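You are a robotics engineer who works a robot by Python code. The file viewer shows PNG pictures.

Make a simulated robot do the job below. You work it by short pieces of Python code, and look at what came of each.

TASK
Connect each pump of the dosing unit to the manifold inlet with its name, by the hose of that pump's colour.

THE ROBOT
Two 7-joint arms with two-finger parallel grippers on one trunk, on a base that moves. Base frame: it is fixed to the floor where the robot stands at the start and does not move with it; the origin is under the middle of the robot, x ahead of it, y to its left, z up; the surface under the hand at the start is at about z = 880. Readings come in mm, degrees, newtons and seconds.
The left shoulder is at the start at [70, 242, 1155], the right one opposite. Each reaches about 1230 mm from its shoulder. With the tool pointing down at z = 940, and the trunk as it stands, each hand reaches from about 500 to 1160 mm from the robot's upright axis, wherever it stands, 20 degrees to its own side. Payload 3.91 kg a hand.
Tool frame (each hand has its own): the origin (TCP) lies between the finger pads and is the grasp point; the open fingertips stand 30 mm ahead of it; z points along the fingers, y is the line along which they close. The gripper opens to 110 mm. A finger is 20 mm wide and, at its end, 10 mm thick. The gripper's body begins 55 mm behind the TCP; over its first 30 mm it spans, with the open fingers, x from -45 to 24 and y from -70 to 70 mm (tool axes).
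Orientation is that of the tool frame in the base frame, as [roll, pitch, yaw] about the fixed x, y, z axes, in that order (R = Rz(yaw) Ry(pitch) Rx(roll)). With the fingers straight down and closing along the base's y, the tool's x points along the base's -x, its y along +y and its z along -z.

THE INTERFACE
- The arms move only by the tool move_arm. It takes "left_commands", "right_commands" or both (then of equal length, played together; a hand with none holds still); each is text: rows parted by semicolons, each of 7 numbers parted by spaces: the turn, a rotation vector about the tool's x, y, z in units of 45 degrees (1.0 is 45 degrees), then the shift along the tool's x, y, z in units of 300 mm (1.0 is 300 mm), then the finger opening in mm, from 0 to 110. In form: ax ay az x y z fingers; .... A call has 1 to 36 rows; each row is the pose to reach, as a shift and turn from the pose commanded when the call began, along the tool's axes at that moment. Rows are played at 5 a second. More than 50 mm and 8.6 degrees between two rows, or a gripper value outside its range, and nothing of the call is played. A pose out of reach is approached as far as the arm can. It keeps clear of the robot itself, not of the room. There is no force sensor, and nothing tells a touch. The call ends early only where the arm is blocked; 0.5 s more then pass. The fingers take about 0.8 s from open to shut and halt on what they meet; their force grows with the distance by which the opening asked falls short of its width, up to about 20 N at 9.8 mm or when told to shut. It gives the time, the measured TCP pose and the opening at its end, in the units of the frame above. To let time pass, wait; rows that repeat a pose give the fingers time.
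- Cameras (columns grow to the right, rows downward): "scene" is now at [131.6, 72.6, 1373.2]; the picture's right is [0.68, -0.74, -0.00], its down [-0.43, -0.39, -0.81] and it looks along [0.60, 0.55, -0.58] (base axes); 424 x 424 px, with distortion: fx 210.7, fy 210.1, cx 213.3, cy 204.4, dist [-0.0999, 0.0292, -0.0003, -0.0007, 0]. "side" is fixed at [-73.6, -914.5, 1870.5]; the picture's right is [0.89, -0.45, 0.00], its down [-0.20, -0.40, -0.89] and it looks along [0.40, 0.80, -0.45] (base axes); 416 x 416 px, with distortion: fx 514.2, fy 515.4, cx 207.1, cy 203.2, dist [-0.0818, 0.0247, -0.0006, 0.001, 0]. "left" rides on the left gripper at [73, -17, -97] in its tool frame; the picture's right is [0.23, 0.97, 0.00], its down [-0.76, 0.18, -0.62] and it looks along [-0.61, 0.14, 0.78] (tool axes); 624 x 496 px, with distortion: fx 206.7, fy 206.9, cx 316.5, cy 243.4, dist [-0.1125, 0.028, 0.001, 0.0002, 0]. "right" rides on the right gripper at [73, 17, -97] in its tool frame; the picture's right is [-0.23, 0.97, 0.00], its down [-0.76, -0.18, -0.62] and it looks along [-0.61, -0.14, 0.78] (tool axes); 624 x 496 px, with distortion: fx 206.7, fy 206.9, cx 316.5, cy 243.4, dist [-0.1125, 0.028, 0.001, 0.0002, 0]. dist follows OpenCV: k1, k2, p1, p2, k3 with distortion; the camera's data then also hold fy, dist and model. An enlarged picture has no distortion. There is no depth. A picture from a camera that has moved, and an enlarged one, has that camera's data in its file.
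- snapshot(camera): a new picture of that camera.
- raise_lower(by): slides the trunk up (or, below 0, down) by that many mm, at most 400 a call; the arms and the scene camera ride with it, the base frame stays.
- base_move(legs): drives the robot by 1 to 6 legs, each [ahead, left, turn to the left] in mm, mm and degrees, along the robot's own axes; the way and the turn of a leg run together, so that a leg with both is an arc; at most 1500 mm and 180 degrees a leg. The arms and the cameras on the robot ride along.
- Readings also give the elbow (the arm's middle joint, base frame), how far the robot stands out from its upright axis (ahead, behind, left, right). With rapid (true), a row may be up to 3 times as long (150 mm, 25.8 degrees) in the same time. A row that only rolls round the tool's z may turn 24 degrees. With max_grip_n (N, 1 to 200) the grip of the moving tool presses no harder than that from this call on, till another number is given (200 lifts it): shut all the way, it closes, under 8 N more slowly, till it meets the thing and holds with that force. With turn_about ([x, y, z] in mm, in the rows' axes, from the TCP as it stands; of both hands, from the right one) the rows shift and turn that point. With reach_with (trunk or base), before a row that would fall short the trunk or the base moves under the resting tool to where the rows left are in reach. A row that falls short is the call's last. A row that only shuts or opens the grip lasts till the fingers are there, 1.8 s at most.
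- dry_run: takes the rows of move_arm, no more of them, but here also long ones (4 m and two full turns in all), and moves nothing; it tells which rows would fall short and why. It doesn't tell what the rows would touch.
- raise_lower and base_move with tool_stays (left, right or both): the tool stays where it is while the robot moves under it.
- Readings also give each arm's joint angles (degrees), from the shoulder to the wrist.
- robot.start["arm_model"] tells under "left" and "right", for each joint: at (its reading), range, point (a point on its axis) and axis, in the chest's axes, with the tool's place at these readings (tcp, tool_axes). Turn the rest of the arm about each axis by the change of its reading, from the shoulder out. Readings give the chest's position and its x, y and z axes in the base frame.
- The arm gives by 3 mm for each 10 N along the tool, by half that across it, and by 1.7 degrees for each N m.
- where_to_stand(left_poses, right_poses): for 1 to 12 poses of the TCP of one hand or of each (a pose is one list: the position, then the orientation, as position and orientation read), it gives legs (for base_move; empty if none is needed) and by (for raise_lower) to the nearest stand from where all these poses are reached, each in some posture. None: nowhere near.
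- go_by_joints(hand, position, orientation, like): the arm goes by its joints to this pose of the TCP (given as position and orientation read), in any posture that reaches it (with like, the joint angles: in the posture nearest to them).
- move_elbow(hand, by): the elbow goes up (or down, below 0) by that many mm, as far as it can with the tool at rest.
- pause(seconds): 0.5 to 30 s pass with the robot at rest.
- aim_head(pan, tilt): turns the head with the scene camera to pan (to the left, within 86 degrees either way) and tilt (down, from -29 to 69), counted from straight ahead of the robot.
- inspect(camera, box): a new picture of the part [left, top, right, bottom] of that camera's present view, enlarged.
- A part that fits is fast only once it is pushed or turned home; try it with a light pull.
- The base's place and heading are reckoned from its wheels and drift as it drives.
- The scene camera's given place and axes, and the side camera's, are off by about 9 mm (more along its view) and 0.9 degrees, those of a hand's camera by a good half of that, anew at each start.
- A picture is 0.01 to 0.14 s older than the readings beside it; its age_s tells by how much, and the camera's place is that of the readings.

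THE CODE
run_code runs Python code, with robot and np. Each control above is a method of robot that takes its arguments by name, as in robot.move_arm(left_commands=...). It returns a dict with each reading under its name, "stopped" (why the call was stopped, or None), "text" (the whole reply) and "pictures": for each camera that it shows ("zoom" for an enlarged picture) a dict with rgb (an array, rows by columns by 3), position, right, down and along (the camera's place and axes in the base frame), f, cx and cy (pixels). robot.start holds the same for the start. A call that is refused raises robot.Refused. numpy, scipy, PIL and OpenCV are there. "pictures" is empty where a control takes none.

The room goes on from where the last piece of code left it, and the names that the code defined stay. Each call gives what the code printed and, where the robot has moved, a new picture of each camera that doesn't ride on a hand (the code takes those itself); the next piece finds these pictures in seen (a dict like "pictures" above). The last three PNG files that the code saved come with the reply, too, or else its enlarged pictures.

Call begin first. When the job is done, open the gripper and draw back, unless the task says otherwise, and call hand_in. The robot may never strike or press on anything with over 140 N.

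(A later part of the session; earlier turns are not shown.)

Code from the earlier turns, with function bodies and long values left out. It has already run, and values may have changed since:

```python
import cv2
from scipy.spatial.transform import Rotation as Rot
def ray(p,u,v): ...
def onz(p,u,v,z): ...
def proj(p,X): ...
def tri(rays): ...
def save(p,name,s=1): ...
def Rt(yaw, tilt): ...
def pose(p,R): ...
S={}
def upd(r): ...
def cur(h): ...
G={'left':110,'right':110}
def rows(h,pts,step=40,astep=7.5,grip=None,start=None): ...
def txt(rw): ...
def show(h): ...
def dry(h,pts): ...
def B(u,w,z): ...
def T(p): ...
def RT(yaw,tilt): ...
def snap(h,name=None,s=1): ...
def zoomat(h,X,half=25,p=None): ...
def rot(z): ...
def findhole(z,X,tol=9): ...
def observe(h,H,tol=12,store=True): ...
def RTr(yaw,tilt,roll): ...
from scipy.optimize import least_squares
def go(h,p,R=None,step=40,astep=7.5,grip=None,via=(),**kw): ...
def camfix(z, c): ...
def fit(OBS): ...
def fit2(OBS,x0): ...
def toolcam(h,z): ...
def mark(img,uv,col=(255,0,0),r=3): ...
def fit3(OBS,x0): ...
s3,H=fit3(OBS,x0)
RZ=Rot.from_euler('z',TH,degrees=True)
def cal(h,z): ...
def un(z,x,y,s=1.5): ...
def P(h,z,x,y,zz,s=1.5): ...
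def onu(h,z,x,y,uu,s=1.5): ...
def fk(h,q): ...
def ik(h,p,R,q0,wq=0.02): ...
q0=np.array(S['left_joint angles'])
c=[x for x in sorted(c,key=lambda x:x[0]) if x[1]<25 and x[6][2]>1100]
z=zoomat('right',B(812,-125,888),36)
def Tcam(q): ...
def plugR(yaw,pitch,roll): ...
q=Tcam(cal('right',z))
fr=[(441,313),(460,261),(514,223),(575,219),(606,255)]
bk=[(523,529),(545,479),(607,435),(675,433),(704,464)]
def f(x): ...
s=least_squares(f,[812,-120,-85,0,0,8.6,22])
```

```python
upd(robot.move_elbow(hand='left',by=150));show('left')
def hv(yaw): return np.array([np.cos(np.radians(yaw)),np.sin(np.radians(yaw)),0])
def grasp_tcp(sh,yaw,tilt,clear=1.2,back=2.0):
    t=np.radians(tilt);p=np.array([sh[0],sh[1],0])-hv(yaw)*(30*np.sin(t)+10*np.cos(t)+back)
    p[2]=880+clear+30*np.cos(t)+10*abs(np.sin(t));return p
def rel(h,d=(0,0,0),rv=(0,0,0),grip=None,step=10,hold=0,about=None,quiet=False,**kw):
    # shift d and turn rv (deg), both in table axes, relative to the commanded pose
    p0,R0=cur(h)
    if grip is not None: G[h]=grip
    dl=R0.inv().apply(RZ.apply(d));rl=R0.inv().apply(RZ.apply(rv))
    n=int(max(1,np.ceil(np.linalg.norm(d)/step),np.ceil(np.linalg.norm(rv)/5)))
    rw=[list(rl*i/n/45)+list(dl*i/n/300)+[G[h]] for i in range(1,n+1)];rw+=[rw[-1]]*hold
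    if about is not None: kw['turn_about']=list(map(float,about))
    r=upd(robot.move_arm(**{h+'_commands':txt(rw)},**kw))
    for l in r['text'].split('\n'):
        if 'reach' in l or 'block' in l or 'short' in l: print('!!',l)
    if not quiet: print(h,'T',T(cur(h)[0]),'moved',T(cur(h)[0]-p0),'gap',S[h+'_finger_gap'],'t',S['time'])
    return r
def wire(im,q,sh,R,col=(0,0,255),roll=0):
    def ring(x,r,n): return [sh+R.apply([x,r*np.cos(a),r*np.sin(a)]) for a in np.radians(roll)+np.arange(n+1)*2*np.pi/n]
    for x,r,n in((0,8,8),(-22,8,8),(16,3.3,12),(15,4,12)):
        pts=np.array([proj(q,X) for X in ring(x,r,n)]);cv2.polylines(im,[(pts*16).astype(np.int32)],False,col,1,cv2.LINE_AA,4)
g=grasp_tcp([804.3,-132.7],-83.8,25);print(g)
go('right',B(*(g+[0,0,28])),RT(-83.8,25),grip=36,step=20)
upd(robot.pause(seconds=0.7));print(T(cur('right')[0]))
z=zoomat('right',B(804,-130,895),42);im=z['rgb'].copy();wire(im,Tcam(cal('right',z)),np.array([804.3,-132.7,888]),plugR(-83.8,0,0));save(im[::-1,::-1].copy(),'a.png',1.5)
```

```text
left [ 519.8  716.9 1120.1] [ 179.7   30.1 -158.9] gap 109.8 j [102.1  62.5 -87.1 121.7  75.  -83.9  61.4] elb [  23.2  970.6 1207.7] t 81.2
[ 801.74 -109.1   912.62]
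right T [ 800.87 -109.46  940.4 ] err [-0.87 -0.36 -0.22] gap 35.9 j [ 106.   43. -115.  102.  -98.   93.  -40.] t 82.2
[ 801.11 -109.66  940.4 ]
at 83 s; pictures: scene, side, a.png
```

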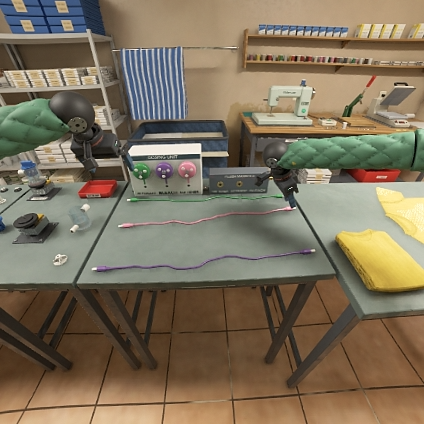

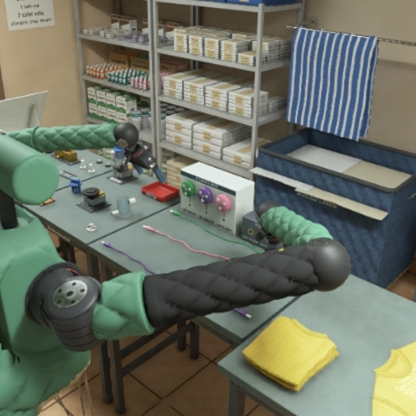

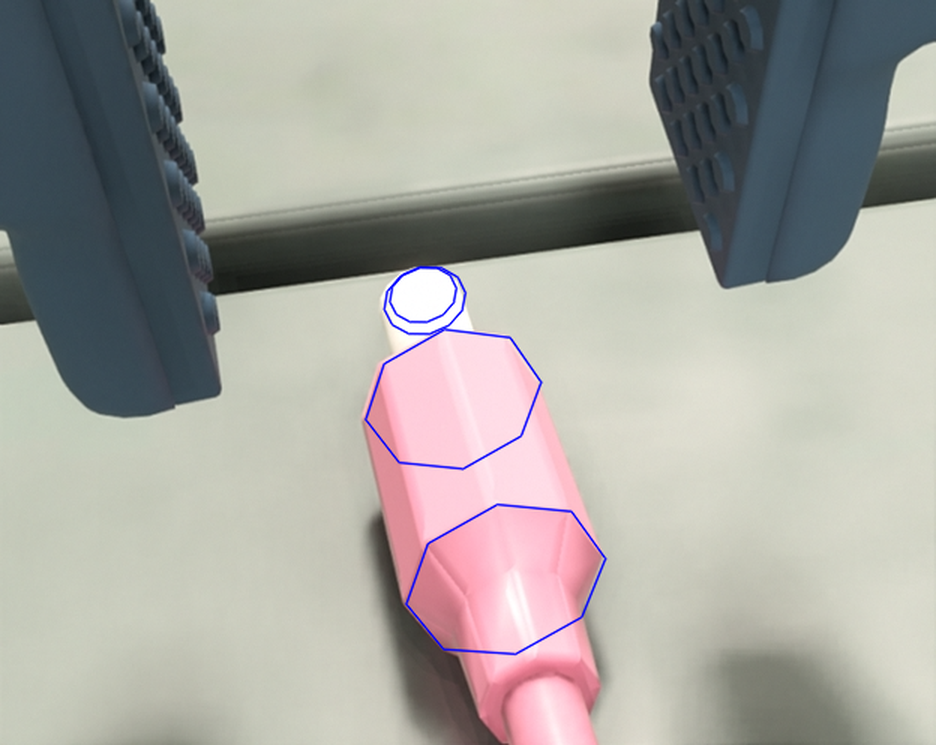

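```python
rel('right',g-T(cur('right')[0]),step=7)
z0=zoomat('right',B(804,-130,895),42)
rel('right',grip=0,hold=5)
z1=zoomat('right',B(804,-130,895),42)
rel('right',[0,0,40],step=8)
def toolpt(h,X): t,R=cur(h);return t+R.apply(X)
z2=zoomat('right',toolpt('right',[-5,0,30]),42)
save(np.hstack([rot(z0)[:490],rot(z1)[:490]]),'a.png');save(rot(z2),'b.png',1.5)
```

```text
right T [ 802.86 -108.19  914.5 ] moved [  1.75   1.47 -25.9 ] gap 35.9 t 84.0
right T [ 801.81 -107.57  912.8 ] moved [-1.05  0.62 -1.7 ] gap 14.5 t 85.5
right T [ 802.82 -109.14  954.4 ] moved [ 1.   -1.57 41.6 ] gap 14.5 t 86.9
at 87 s; pictures: scene, side, a.png, b.png
```

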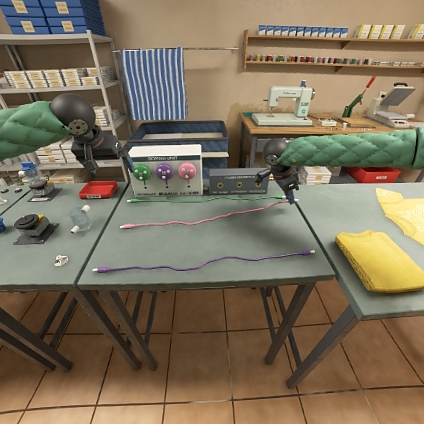

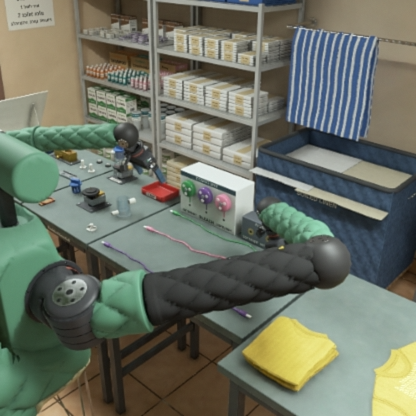

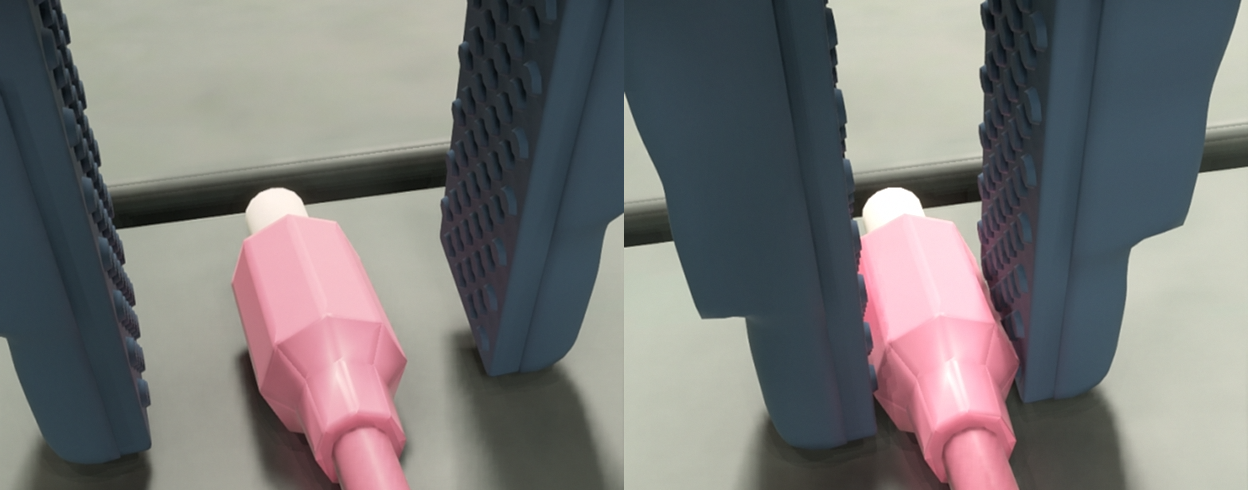

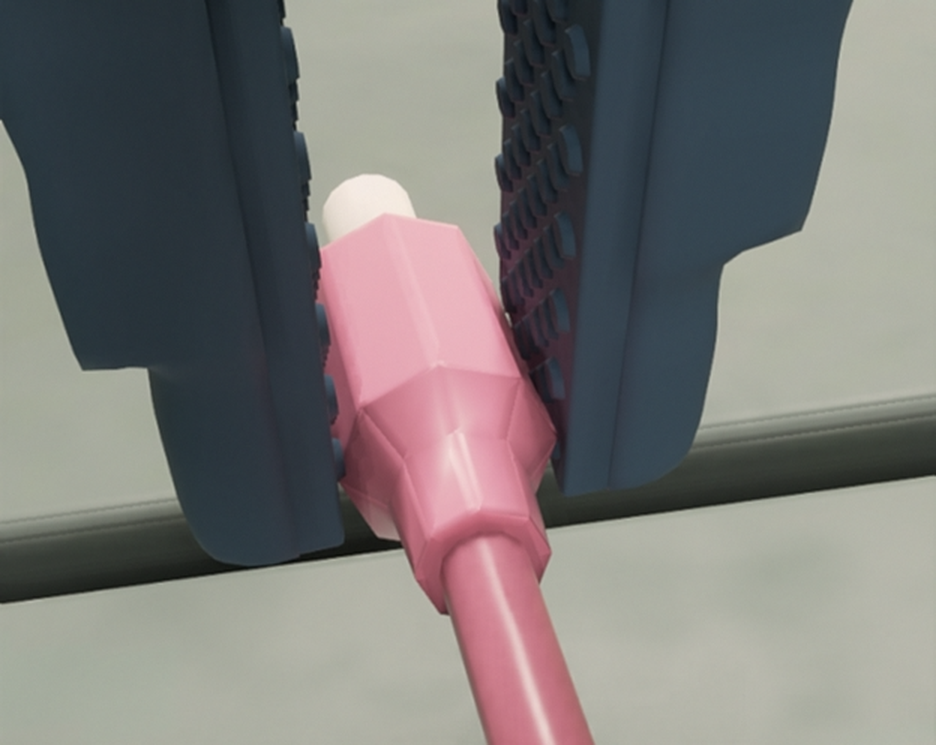

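```python
go('right',B(845,-20,965),RT(0,25),step=20,astep=6)
a=snap('scene')
go('right',B(860,139.2,954.5),RT(0,25),step=20)
b=robot.inspect(camera='scene',box=[80,130,340,300])['pictures']['zoom'];save(b,'a.png',2)
z=zoomat('right',toolpt('right',[-15,0,40]),48);save(rot(z),'b.png',1.5)
```

```text
right T [843.4  -19.75 965.1 ] err [-1.6   0.25  0.1 ] gap 14.6 j [ 107.   44. -113.  106. -105.   64. -115.] t 90.1
right T [862.62 138.43 953.8 ] err [ 2.62 -0.77 -0.7 ] gap 14.5 j [ 104.   29. -110.  100. -106.   66. -106.] t 92.4
at 93 s; pictures: scene, side, a.png, b.png
```

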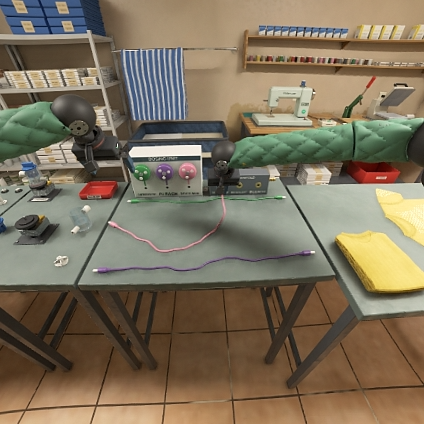

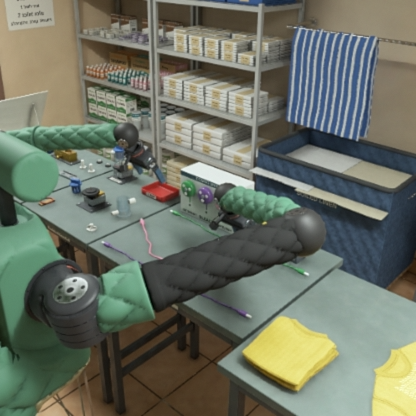

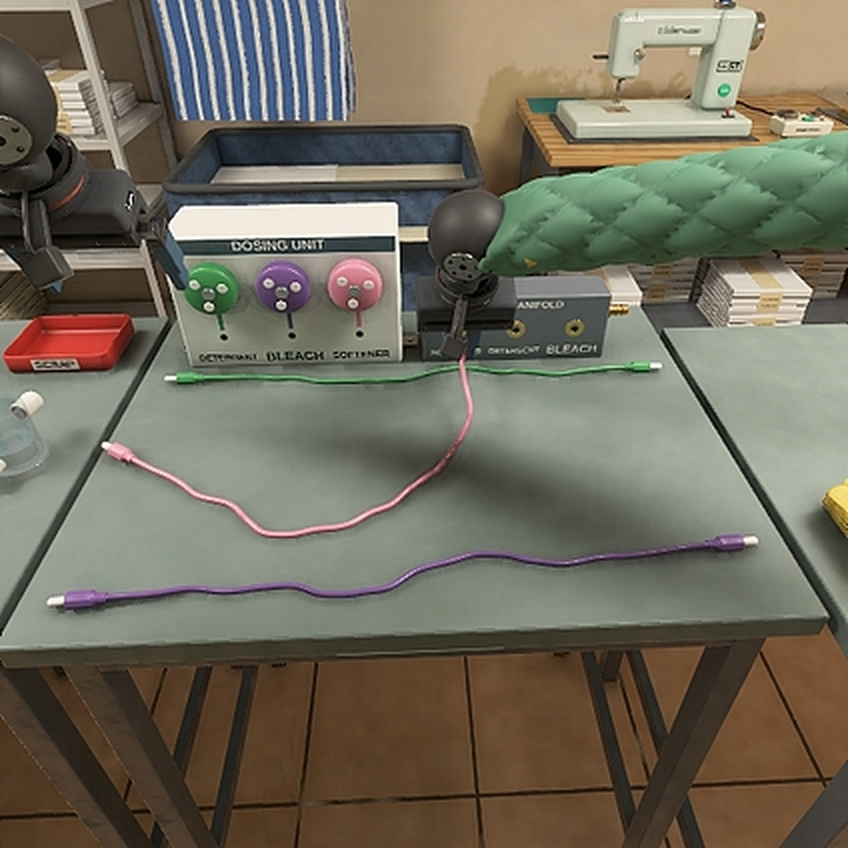

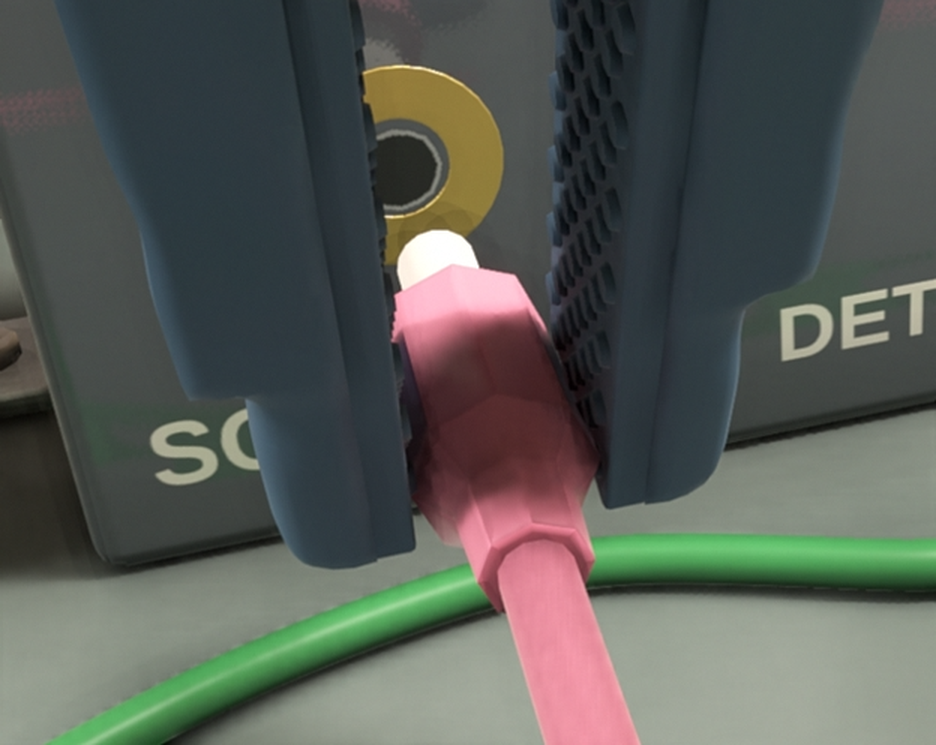

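```python
dry('left',[(B(760,420,1060),RT(-45,45)),(B(800,330,985),RT(-75,60))])
q,e=ik('left',B(800,330,985),RT(-75,60),S['left_joint angles']);print(q,e,[T(p).round(0) for p in fk('left',q)[2][3:6]])
```

```text
every row is in reach
[ 62.52  53.56 -62.42 107.2  106.44 -45.63 -35.27] 0.031827035972839944 [array([ 414.,  846., 1011.]), array([ 543.,  747., 1027.]), array([ 757.,  489., 1080.])]
at 93 s; pictures: scene, side
```

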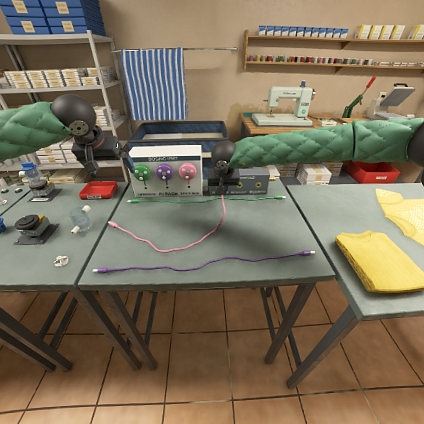

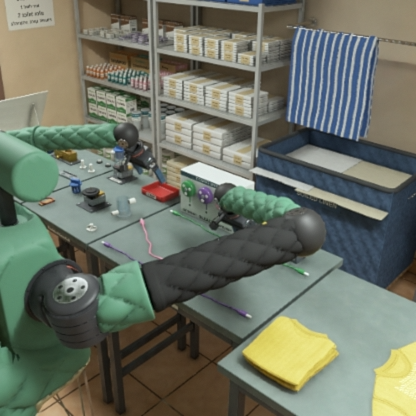

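```python
def elb(h,zmin=1170,to=1220):
    e=S[h+'_elbow'][2]
    if e<zmin: upd(robot.move_elbow(hand=h,by=float(to-e)))
    print('elbow',T(S[h+'_elbow']).round(0),np.array(S[h+'_joint angles']).round(0))
go('left',B(770,410,1060),RT(-45,45));elb('left')
go('left',B(800,330,985),RT(-75,60),step=25);elb('left')
upd(robot.pause(seconds=0.7))
zo=zoomat('left',B(905,139,932),26);save(rot(zo),'a.png',1.5);snap('left','c.png')
zs=zoomat('right',toolpt('right',[-15,0,40]),42);save(rot(zs),'b.png',1.5)
```

```text
left T [ 768.97  409.71 1060.3 ] err [-1.03 -0.29  0.3 ] gap 109.8 j [ 90.  64. -85. 120.  80. -50.  17.] t 94.5
elbow [ 362.  905. 1212.] [ 102.   64. -100.  120.   82.  -44.   18.]
left T [798.34 329.68 984.  ] err [-1.66 -0.32 -1.  ] gap 109.8 j [ 82.  57. -88. 109. 120. -34. -42.] t 97.9
elbow [ 430.  851. 1230.] [ 103.   54. -116.  109.  145.  -23.  -61.]
at 100 s; pictures: scene, side, a.png, c.png, b.png
```

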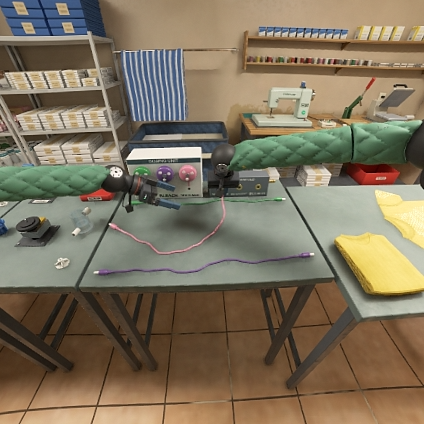

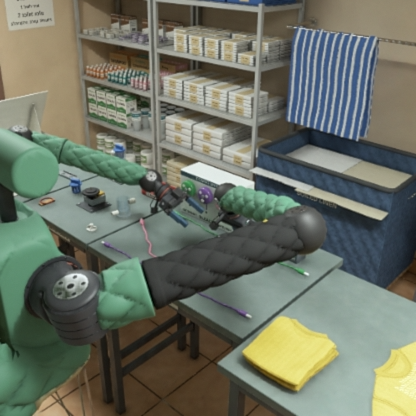

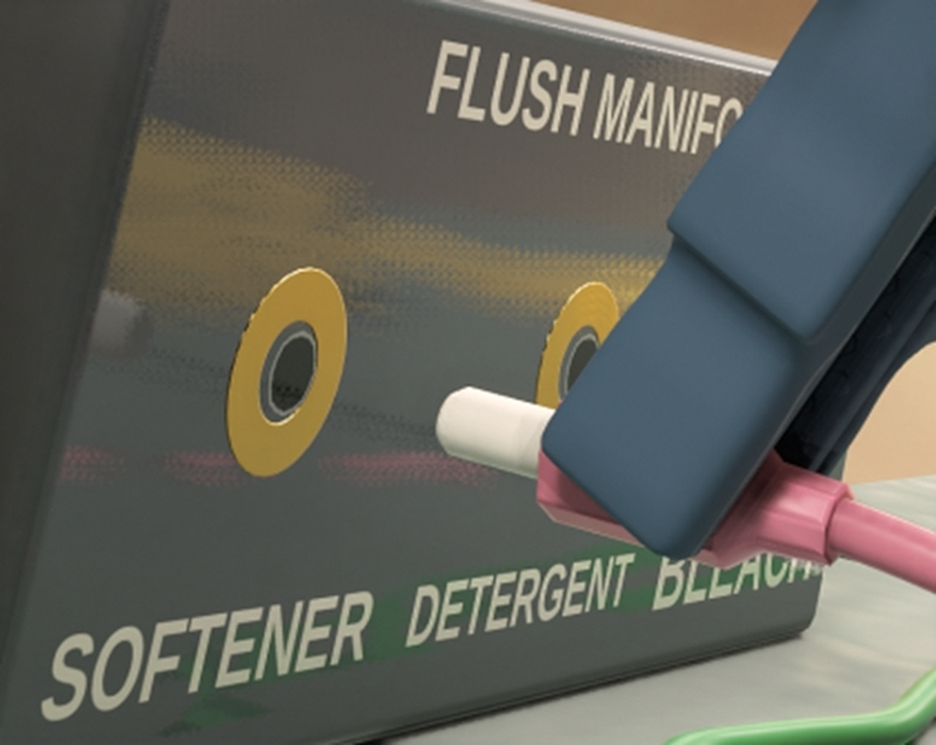

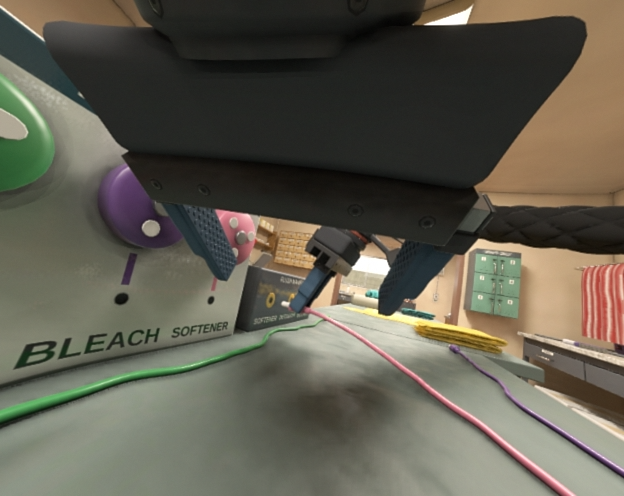

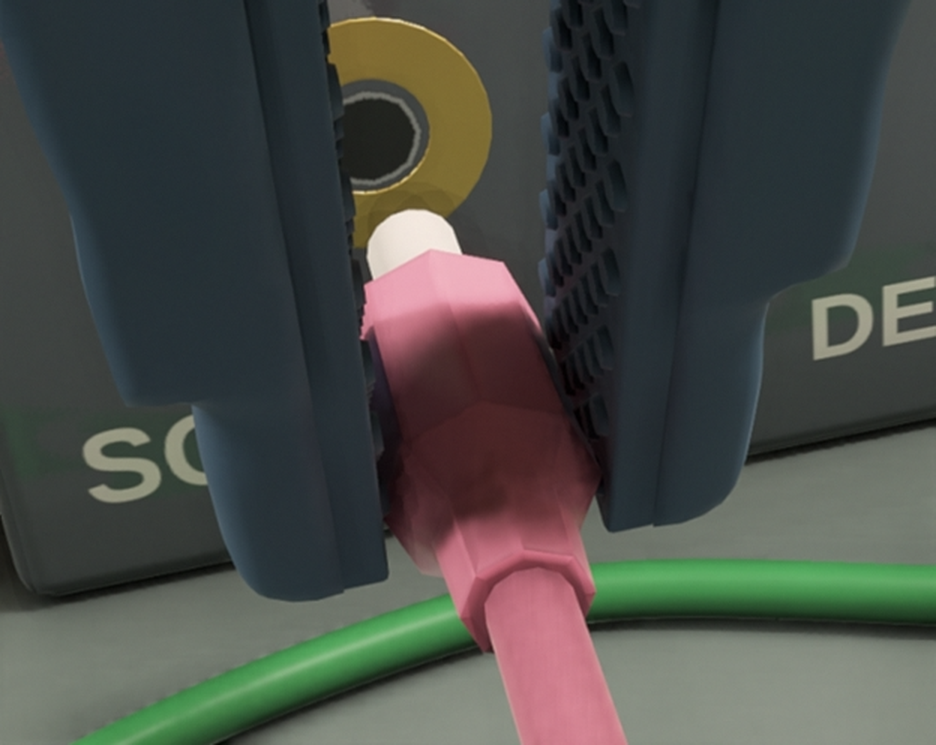

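```python
from scipy import ndimage as ndi
def projn(q,X):
    X=np.atleast_2d(X)-q['position'];d=X@q['along']
    return np.c_[q['cx']+q['f']*(X@q['right'])/d,q['cy']+q['f']*(X@q['down'])/d]
def ringp(sh,R,x,r,n=24,a0=0):
    a=np.arange(n)*2*np.pi/n+a0;return sh+R.apply(np.c_[np.full(n,x),r*np.cos(a),r*np.sin(a)])
from scipy.spatial import ConvexHull
def sdist(P2,pts):
    eq=ConvexHull(P2).equations;return (pts@eq[:,:2].T+eq[:,2]).max(1)
RS=3.92
def stem3(sh,R): return np.vstack([ringp(sh,R,-3,RS),ringp(sh,R,14.6,RS),ringp(sh,R,16,3.1)])
def hole_fit(h,z,n,im=None,r0=4.25):
    q=Tcam(cal(h,z));X=T(H[n]);g=cv2.GaussianBlur(cv2.cvtColor(z['rgb'],cv2.COLOR_RGB2GRAY).astype(np.float32),(0,0),.8)
    ring=projn(q,ringp(X,Rot.identity(),0,r0,48));c=projn(q,X)[0];off=np.zeros(2)
    for it in range(3):
        pts=[];cc=c+off;base=np.median(ndi.map_coordinates(g,(cc+(ring-c)*0.2).T[::-1],order=1))
        for v in ring-c:
            t=np.linspace(0.1,1.9 if it==0 else 1.35,90);pr=ndi.map_coordinates(g,(cc+t[:,None]*v).T[::-1],order=1)
            k=np.argmax(pr>base+32)
            if k>0 and pr[k:k+14].max()<225: pts.append(cc+v*(t[k-1]+(t[k]-t[k-1])*(base+32-pr[k-1])/(pr[k]-pr[k-1])))
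        pts=np.array(pts)
        s=least_squares(lambda o:np.r_[sdist(c+(ring-c)*o[2]+o[:2],pts),(o[2]-1)*30],[*off,1],loss='cauchy' if it else 'soft_l1',f_scale=1);off=s.x[:2]
    d=(X-q['position'])@q['along']
    print(h,'hole n',len(pts),'inl',(abs(s.fun[:-1])<1.2).sum(),'shift mm',off*d/q['f'],'r',round(r0*s.x[2],2))
    q['position']=q['position']-(off[0]*q['right']+off[1]*q['down'])*d/q['f']
    return q,pts
def stem_pts(z,q,sh,R):
    rgb=cv2.GaussianBlur(z['rgb'].astype(np.float32),(0,0),.8);mn=rgb.min(2);sat=(rgb.max(2)-mn)/(rgb.max(2)+1)
    hull=projn(q,stem3(sh,R));yy,xx=np.mgrid[:mn.shape[0],:mn.shape[1]]
    sc=q['f']/((sh-q['position'])@q['along'])
    sd=sdist(hull,np.c_[xx.ravel(),yy.ravel()]).reshape(mn.shape)
    top=np.percentile(mn[(sd<0)],90);bg=np.median(mn[(sd>2*sc)&(sd<4*sc)&(mn>50)])
    m=((mn>bg+0.45*(top-bg))&(sat<0.2)&(sd<3*sc)).astype(np.uint8);m=cv2.morphologyEx(m,cv2.MORPH_OPEN,np.ones((5,5)))
    n,lab,st,ce=cv2.connectedComponentsWithStats(m);i=1+np.argmax([((lab==k)&(sd<0)).sum() for k in range(1,n)])
    cn=max(cv2.findContours((lab==i).astype(np.uint8),cv2.RETR_EXTERNAL,cv2.CHAIN_APPROX_NONE)[0],key=len)[:,0,:].astype(float)
    tg=np.roll(cn,-3,0)-np.roll(cn,3,0);nr=np.c_[-tg[:,1],tg[:,0]];nr/=np.linalg.norm(nr,axis=1)[:,None]+1e-9
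    if ((cn-cn.mean(0))*nr).sum()<0:nr=-nr
    o=(cn+5*nr).round().astype(int);oc=rgb[o[:,1].clip(0,mn.shape[0]-1),o[:,0].clip(0,mn.shape[1]-1)]
    osat=(oc.max(1)-oc.min(1))/(oc.max(1)+1);brass=(oc[:,0]>oc[:,1])&(oc[:,1]>oc[:,2]+10)
    keep=(osat<0.17)|brass
    return (cn+0.5*nr)[keep]
PIT={}
def plug_pred(h):
    t,R=cur(h);sh,Rp=PIT[h];return T(t+R.apply(sh)),RZ.inv()*R*Rp
def set_plug(h,tilt,back=2.0,clear=1.2):
    g=grasp_tcp([0,0],0,tilt,clear,back);R=Rt(0,tilt);PIT[h]=(R.inv().apply(np.array([0,0,888])-g),R.inv())
def align(h,n,zs,zo,extra=(),store=True):
    ho='left' if h=='right' else 'right'
    sh0,R0=plug_pred(h);V=[]
    for hh,z in((h,zs),(ho,zo)):
        q,hp=hole_fit(hh,z,n)
        try: sp=stem_pts(z,q,sh0,R0)
        except Exception as e: sp=np.zeros((0,2));print('no stem',hh)
        V.append((z,q,hp,sp))
    y0,p0,r0=R0.as_euler('ZYX',degrees=True);p0=-p0
    def mk(x): return x[:3],plugR(x[3],x[4],x[5])
    def f(x):
        sh,R=mk(x);o=[]
        for z,q,hp,sp in V:
            if len(sp): o+=list(sdist(projn(q,stem3(sh,R)),sp))
        for vi,xx,k,uv in extra:
            a=np.radians(45*k);o+=list(3*(projn(V[vi][1],sh+R.apply([xx,8*np.cos(a),8*np.sin(a)]))[0]-un(V[vi][0],*uv)))
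        return np.r_[o,(x[:3]-sh0)/2,(x[3]-y0)*2,(x[4]-p0)/2,x[5]/10]
    s=least_squares(f,[*sh0,y0,p0,0],loss='soft_l1');s=least_squares(f,s.x,loss='cauchy',f_scale=1.5)
    sh,R=mk(s.x);tip=sh+R.apply([16,0,0]);ims=[]
    for z,q,hp,sp in V:
        im=cv2.resize(z['rgb'],None,fx=2,fy=2,interpolation=cv2.INTER_CUBIC);q2=dict(q);q2['f']*=2;q2['cx']=q['cx']*2+.5;q2['cy']=q['cy']*2+.5
        wire(im,q2,sh,R)
        cv2.polylines(im,[(projn(q2,ringp(T(H[n]),Rot.identity(),0,4.25))*16).astype(np.int32)],True,(0,255,0),1,cv2.LINE_AA,4)
        for p in np.vstack([hp,sp[::4]]): cv2.circle(im,(int(p[0]*2+1),int(p[1]*2+1)),1,(255,0,0),-1)
        c=projn(q2,tip-[6,0,0])[0].astype(int);im=cv2.copyMakeBorder(im,400,400,400,400,0)[c[1]+400-330:c[1]+400+330,c[0]+400-330:c[0]+400+330]
        ims.append(im[::-1,::-1])
    save(np.hstack(ims),'fit.png')
    d=T(H[n])-tip;print('tip to hole',d,'yaw,pitch,roll',s.x[3:],'pred diff',sh-sh0,'pred ang',round(y0,2),round(p0,2))
    if store:
        t,Rh=cur(h);PIT[h]=(Rh.inv().apply(RZ.apply(sh)-t),Rh.inv()*RZ*R)
    return d,s.x[3:5]
set_plug('right',25)
d,an=align('right','mS',zs,zo,extra=[(0,0,1,(368,286)),(0,0,2,(432,249)),(0,0,3,(503,262)),(0,-22,2,(476,402)),(0,-22,3,(559,414)),(0,-22,4,(599,482))])
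```

```text
right hole n 32 inl 32 shift mm [-0.02 -0.08] r 4.41
left hole n 48 inl 48 shift mm [ 1.71 -0.89] r 4.49
tip to hole [21.96  0.69  0.12] yaw,pitch,roll [-0.41  0.46  0.55] pred diff [0.52 1.53 0.65] pred ang 0.31 0.1
at 100 s; pictures: fit.png
```

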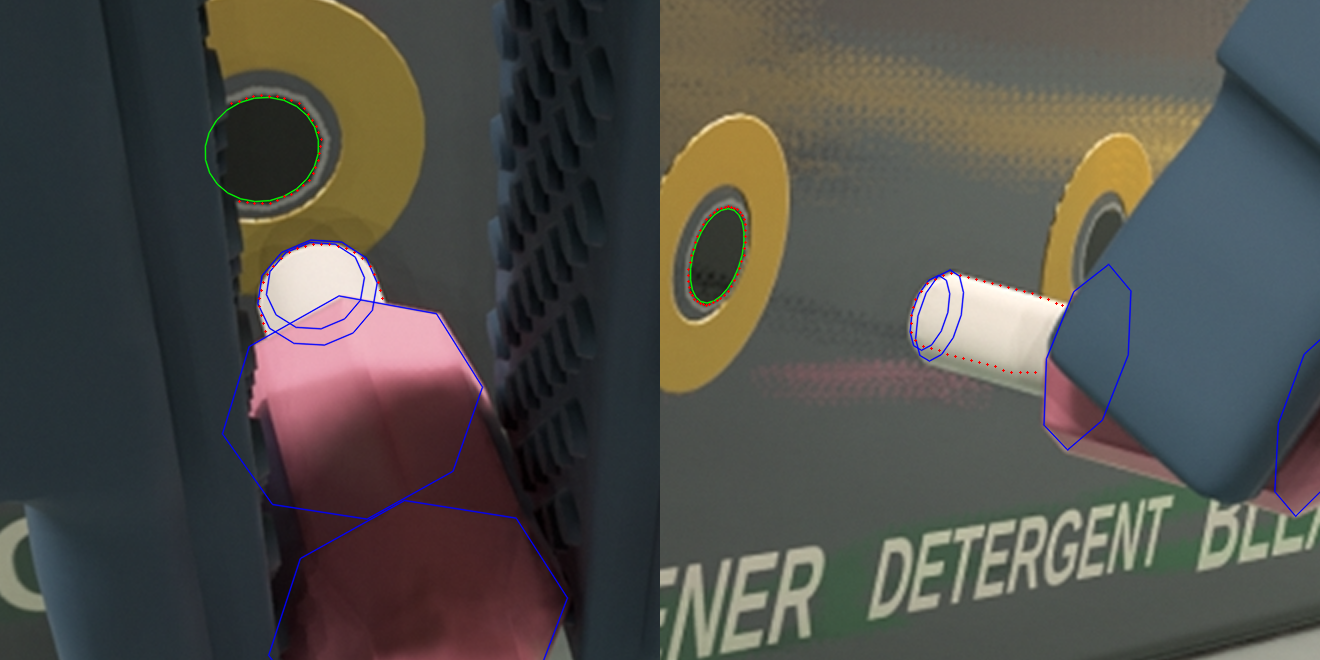

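```python
RS=4.05
def views2(h,n):
    ho='left' if h=='right' else 'right'
    upd(robot.pause(seconds=0.5))
    zs=zoomat(h,toolpt(h,PIT[h][0]),42);zo=zoomat(ho,H[n]-B(12,0,0),30);return zs,zo
rel('right',[18,0.7,0.2],step=5)
zs,zo=views2('right','mS');save(np.hstack([rot(zs)[:490],rot(zo)[:490]]),'a.png')
d,an=align('right','mS',zs,zo,store=False)
```

```text
right T [878.25 140.33 953.8 ] moved [16.75  3.4   0.4 ] gap 14.5 t 101.5
right hole n 30 inl 25 shift mm [ 0.52 -0.23] r 4.47
left hole n 48 inl 48 shift mm [ 1.82 -0.85] r 4.38
tip to hole [ 5.37 -1.01  0.76] yaw,pitch,roll [-0.72 -0.66  1.06] pred diff [ 0.18 -1.4  -0.69] pred ang -0.41 0.36
at 103 s; pictures: scene, side, a.png, fit.png
```

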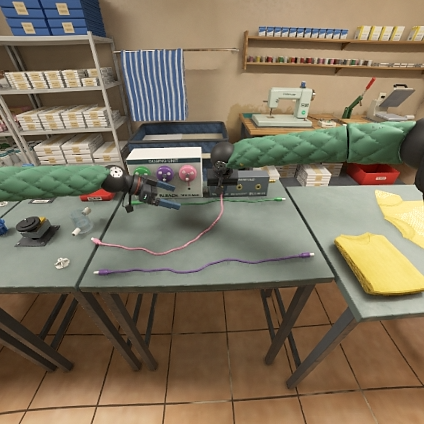

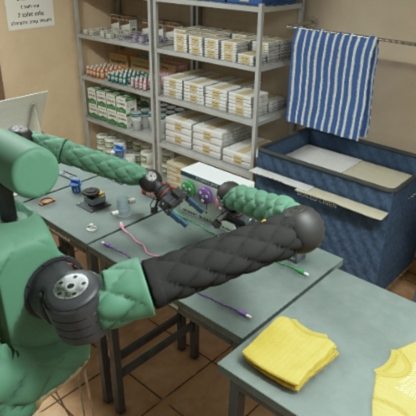

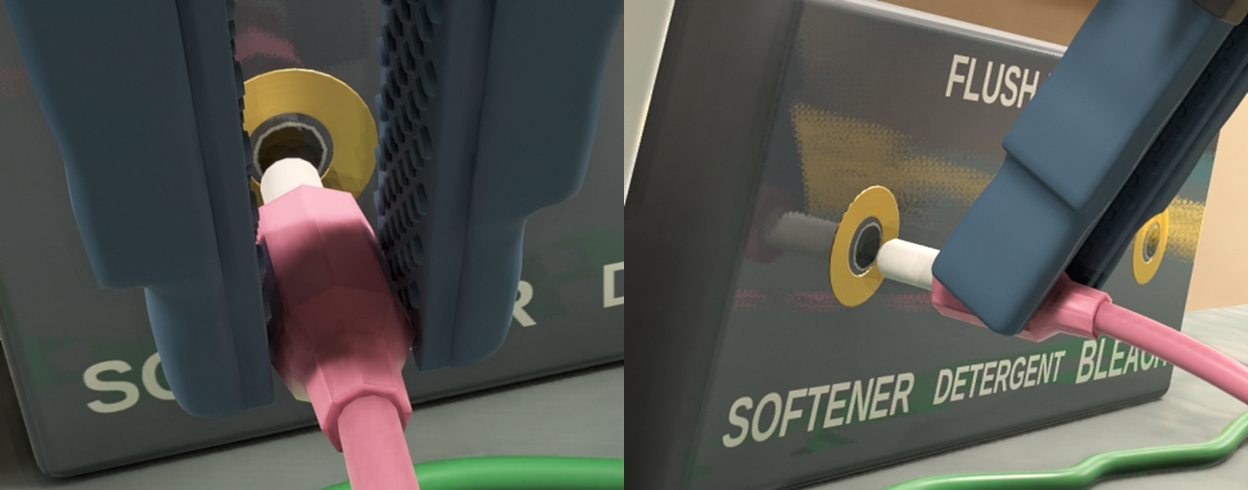

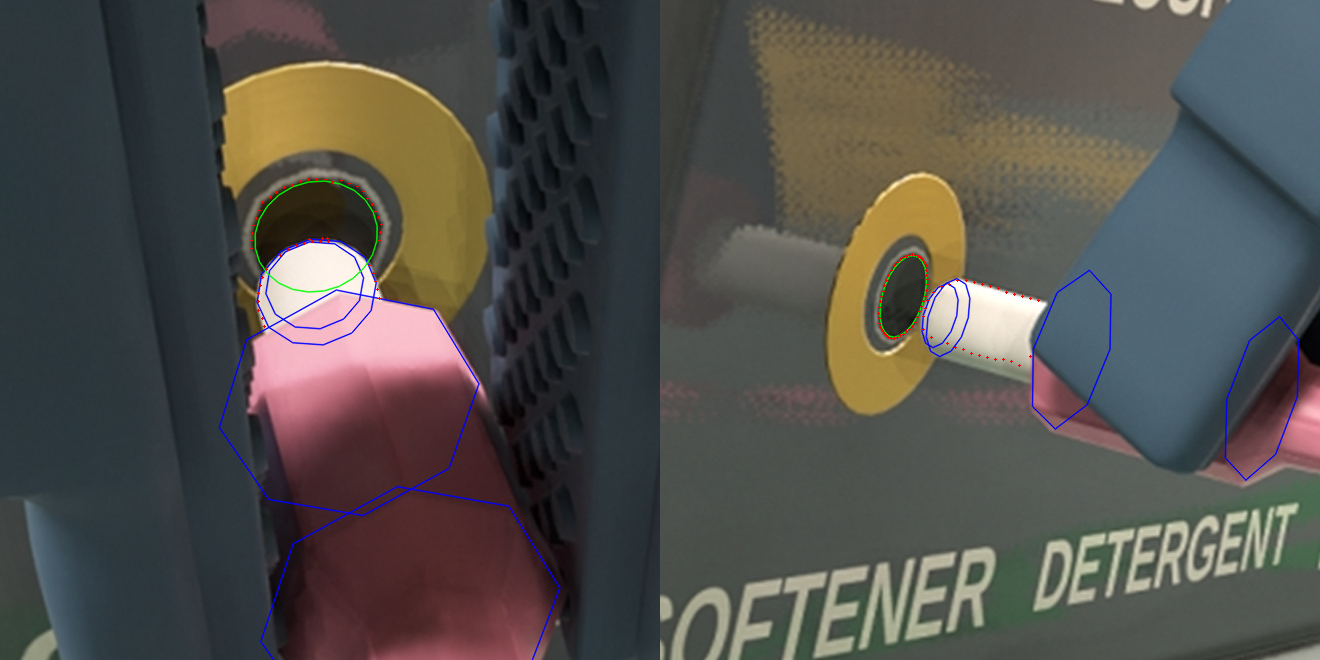

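```python
rel('right',[3,-1.0,0.7],step=5)
zs,zo=views2('right','mS')
d,an=align('right','mS',zs,zo,store=False)
```

```text
right T [881.13 138.9  954.9 ] moved [ 3.17 -1.22  1.1 ] gap 14.5 t 103.9
Traceback (most recent call last):
  File "code27", line 52, in align
    q,hp=hole_fit(hh,z,n)
         ~~~~~~~~^^^^^^^^
  File "code27", line 23, in hole_fit
    s=least_squares(lambda o:np.r_[sdist(c+(ring-c)*o[2]+o[:2],pts),(o[2]-1)*30],[*off,1],loss='cauchy' if it else 'soft_l1',f_scale=1);off=s.x[:2]
  File "code27", line 23, in <lambda>
    s=least_squares(lambda o:np.r_[sdist(c+(ring-c)*o[2]+o[:2],pts),(o[2]-1)*30],[*off,1],loss='cauchy' if it else 'soft_l1',f_scale=1);off=s.x[:2]
                                   ~~~~~^^^^^^^^^^^^^^^^^^^^^^^^^^^
  File "code27", line 10, in sdist
    eq=ConvexHull(P2).equations;return (pts@eq[:,:2].T+eq[:,2]).max(1)
                                        ~~~^~~~~~~~~~~
ValueError: matmul: Input operand 1 has a mismatch in its core dimension 0, with gufunc signature (n?,k),(k,m?)->(n?,m?) (size 2 is different from 0)
at 105 s; pictures: scene, side, 226_zoom.png, 228_zoom.png
```

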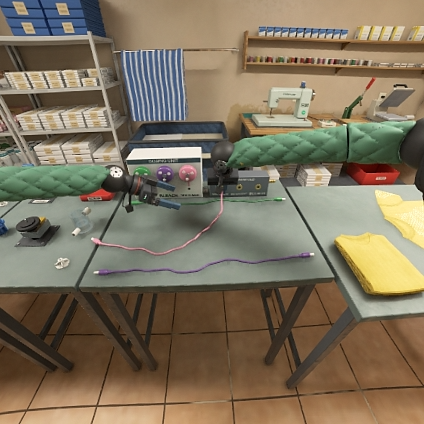

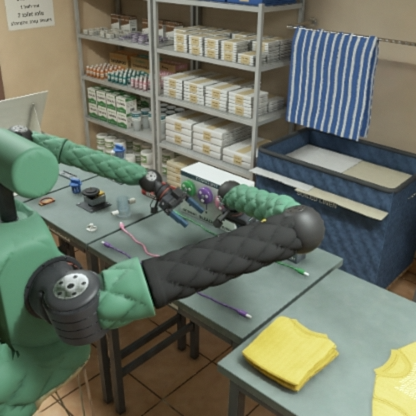

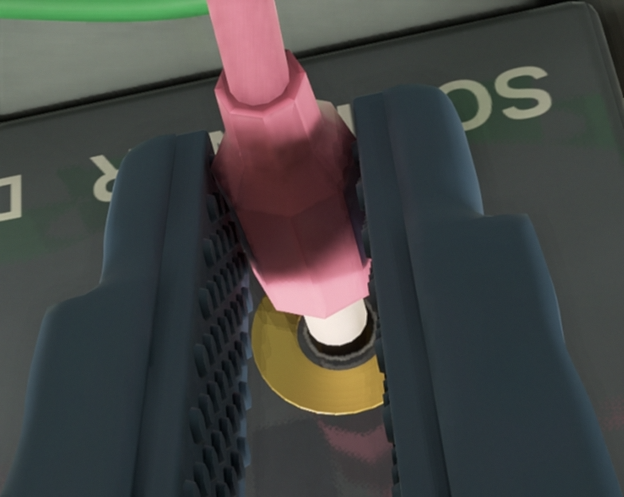

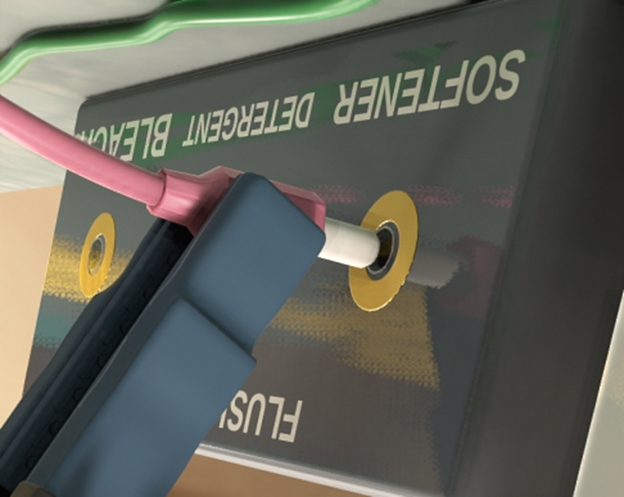

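```python
def look(h,n,name='a.png'):
    zs,zo=views2(h,n);save(np.hstack([rot(zs)[:490],rot(zo)[:490]]),name);print('TCP',T(cur(h)[0]),'shoulder',plug_pred(h)[0]);return zs,zo
rel('right',[9,0,0],step=2)
look('right','mS');
```

```text
right T [888.35 137.62 954.8 ] moved [ 7.35 -1.23  0.  ] gap 14.5 t 105.8
TCP [888.44 137.58 954.8 ] shoulder [912.57 139.28 930.71]
at 106 s; pictures: scene, side, a.png
```

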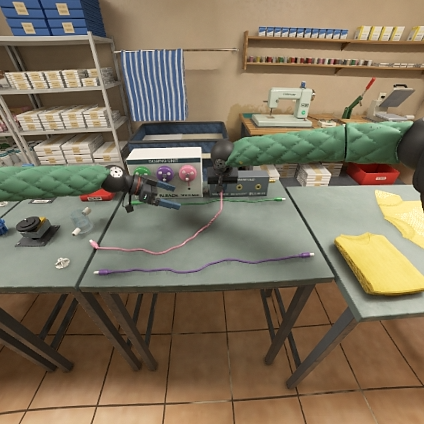

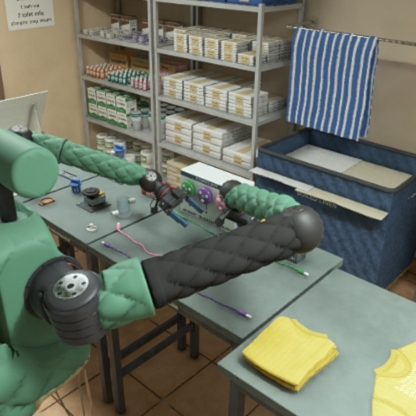

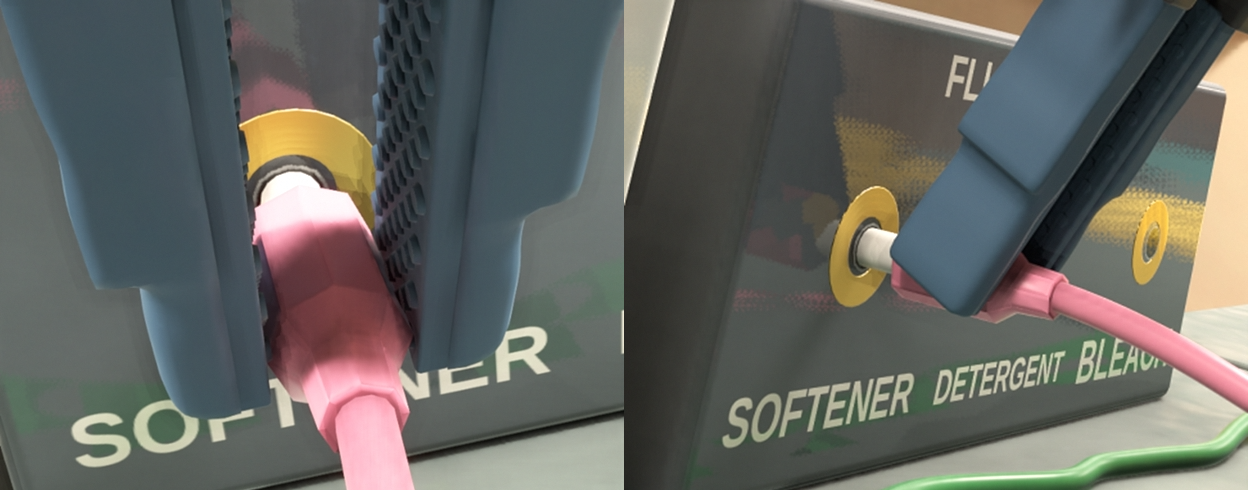

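```python
rel('right',[11.5,0,0],step=2)
zs,zo=look('right','mS');save(rot(zo),'b.png',2)
```

```text
right T [895.19 138.94 956.3 ] moved [6.74 1.36 1.5 ] gap 14.6 t 107.8
TCP [899.27 138.98 954.4 ] shoulder [923.28 140.58 930.18]
at 108 s; pictures: scene, side, a.png, b.png
```

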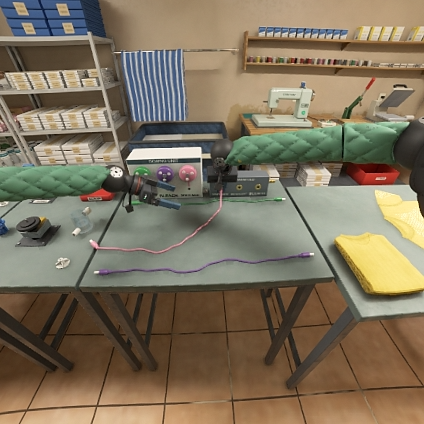

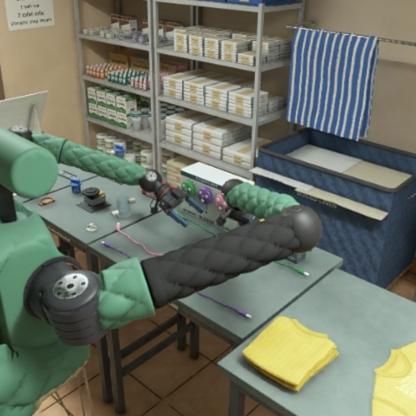

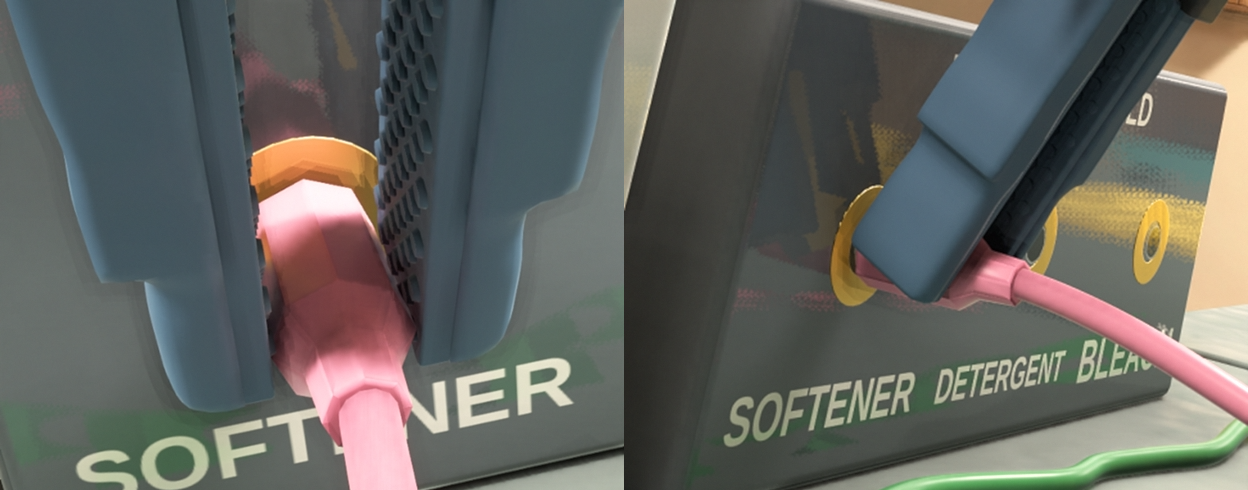

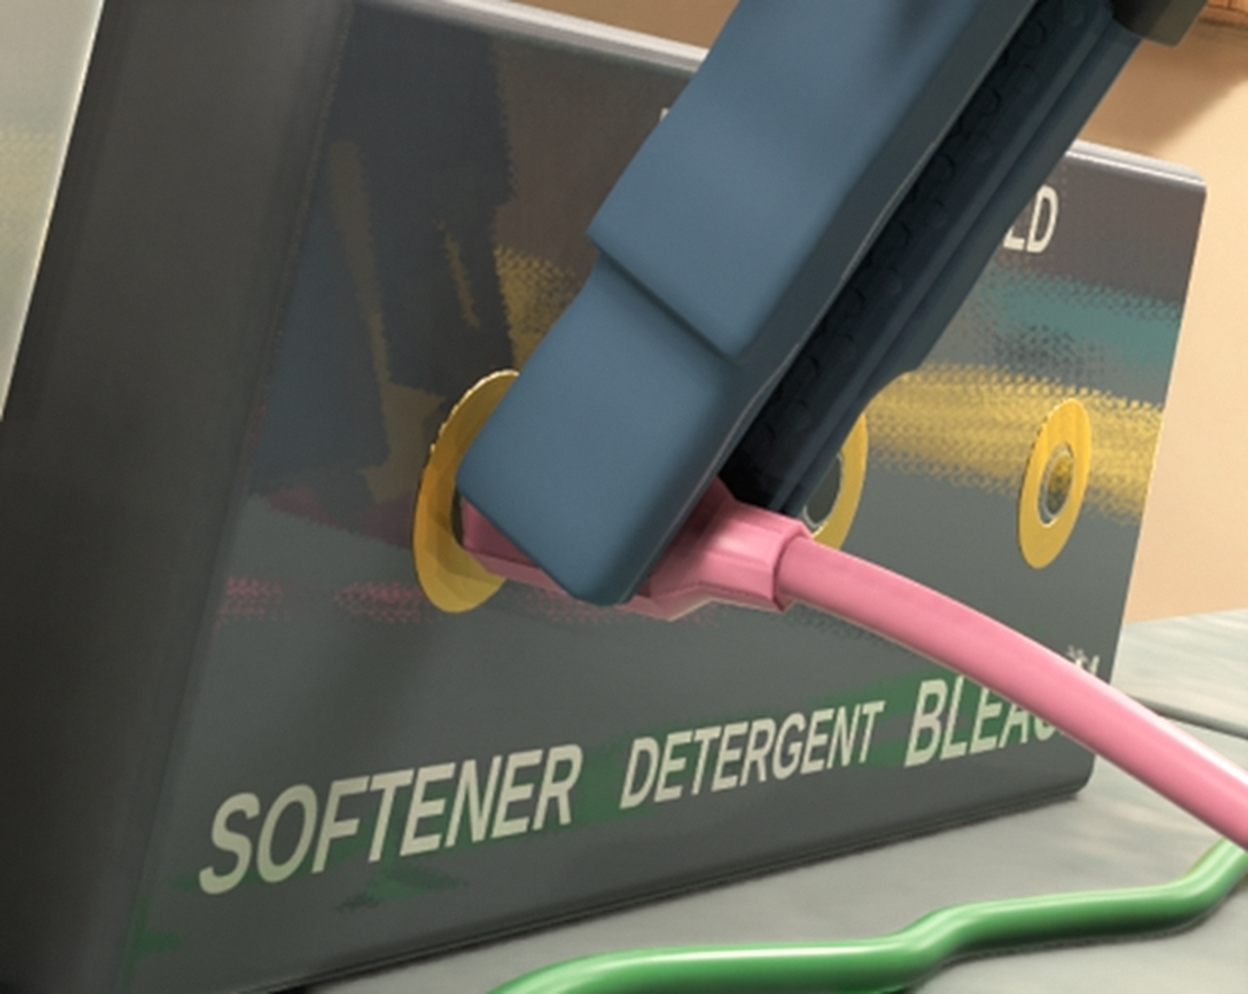

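```python
def crop(z,h,n,half=110):
    c=proj(cal(h,z),H[n]-B(10,0,0)).astype(int);im=cv2.copyMakeBorder(z['rgb'],200,200,200,200,0)[c[1]+200-half:c[1]+200+half,c[0]+200-half:c[0]+200+half]
    return cv2.resize(im[::-1,::-1],None,fx=2,fy=2,interpolation=cv2.INTER_CUBIC)
ims=[crop(zo,'left','mS')];ims2=[crop(zs,'right','mS')]
rel('right',[3,0,0],step=1,hold=2);zs,zo=look('right','mS');ims.append(crop(zo,'left','mS'));ims2.append(crop(zs,'right','mS'))
rel('right',[-5.5,0,0],step=1.5,hold=2);zs,zo=look('right','mS');ims.append(crop(zo,'left','mS'));ims2.append(crop(zs,'right','mS'))
save(np.vstack([np.hstack(ims),np.hstack(ims2)]),'a.png')
```

```text
right T [899.83 140.15 955.  ] moved [0.56 1.18 0.6 ] gap 14.5 t 109.3
TCP [899.83 140.15 955.  ] shoulder [923.88 141.72 930.82]
right T [899.67 140.   954.7 ] moved [-0.17 -0.15 -0.3 ] gap 14.5 t 111.1
TCP [899.67 140.   954.7 ] shoulder [923.92 141.72 930.74]
at 112 s; pictures: scene, side, a.png
```

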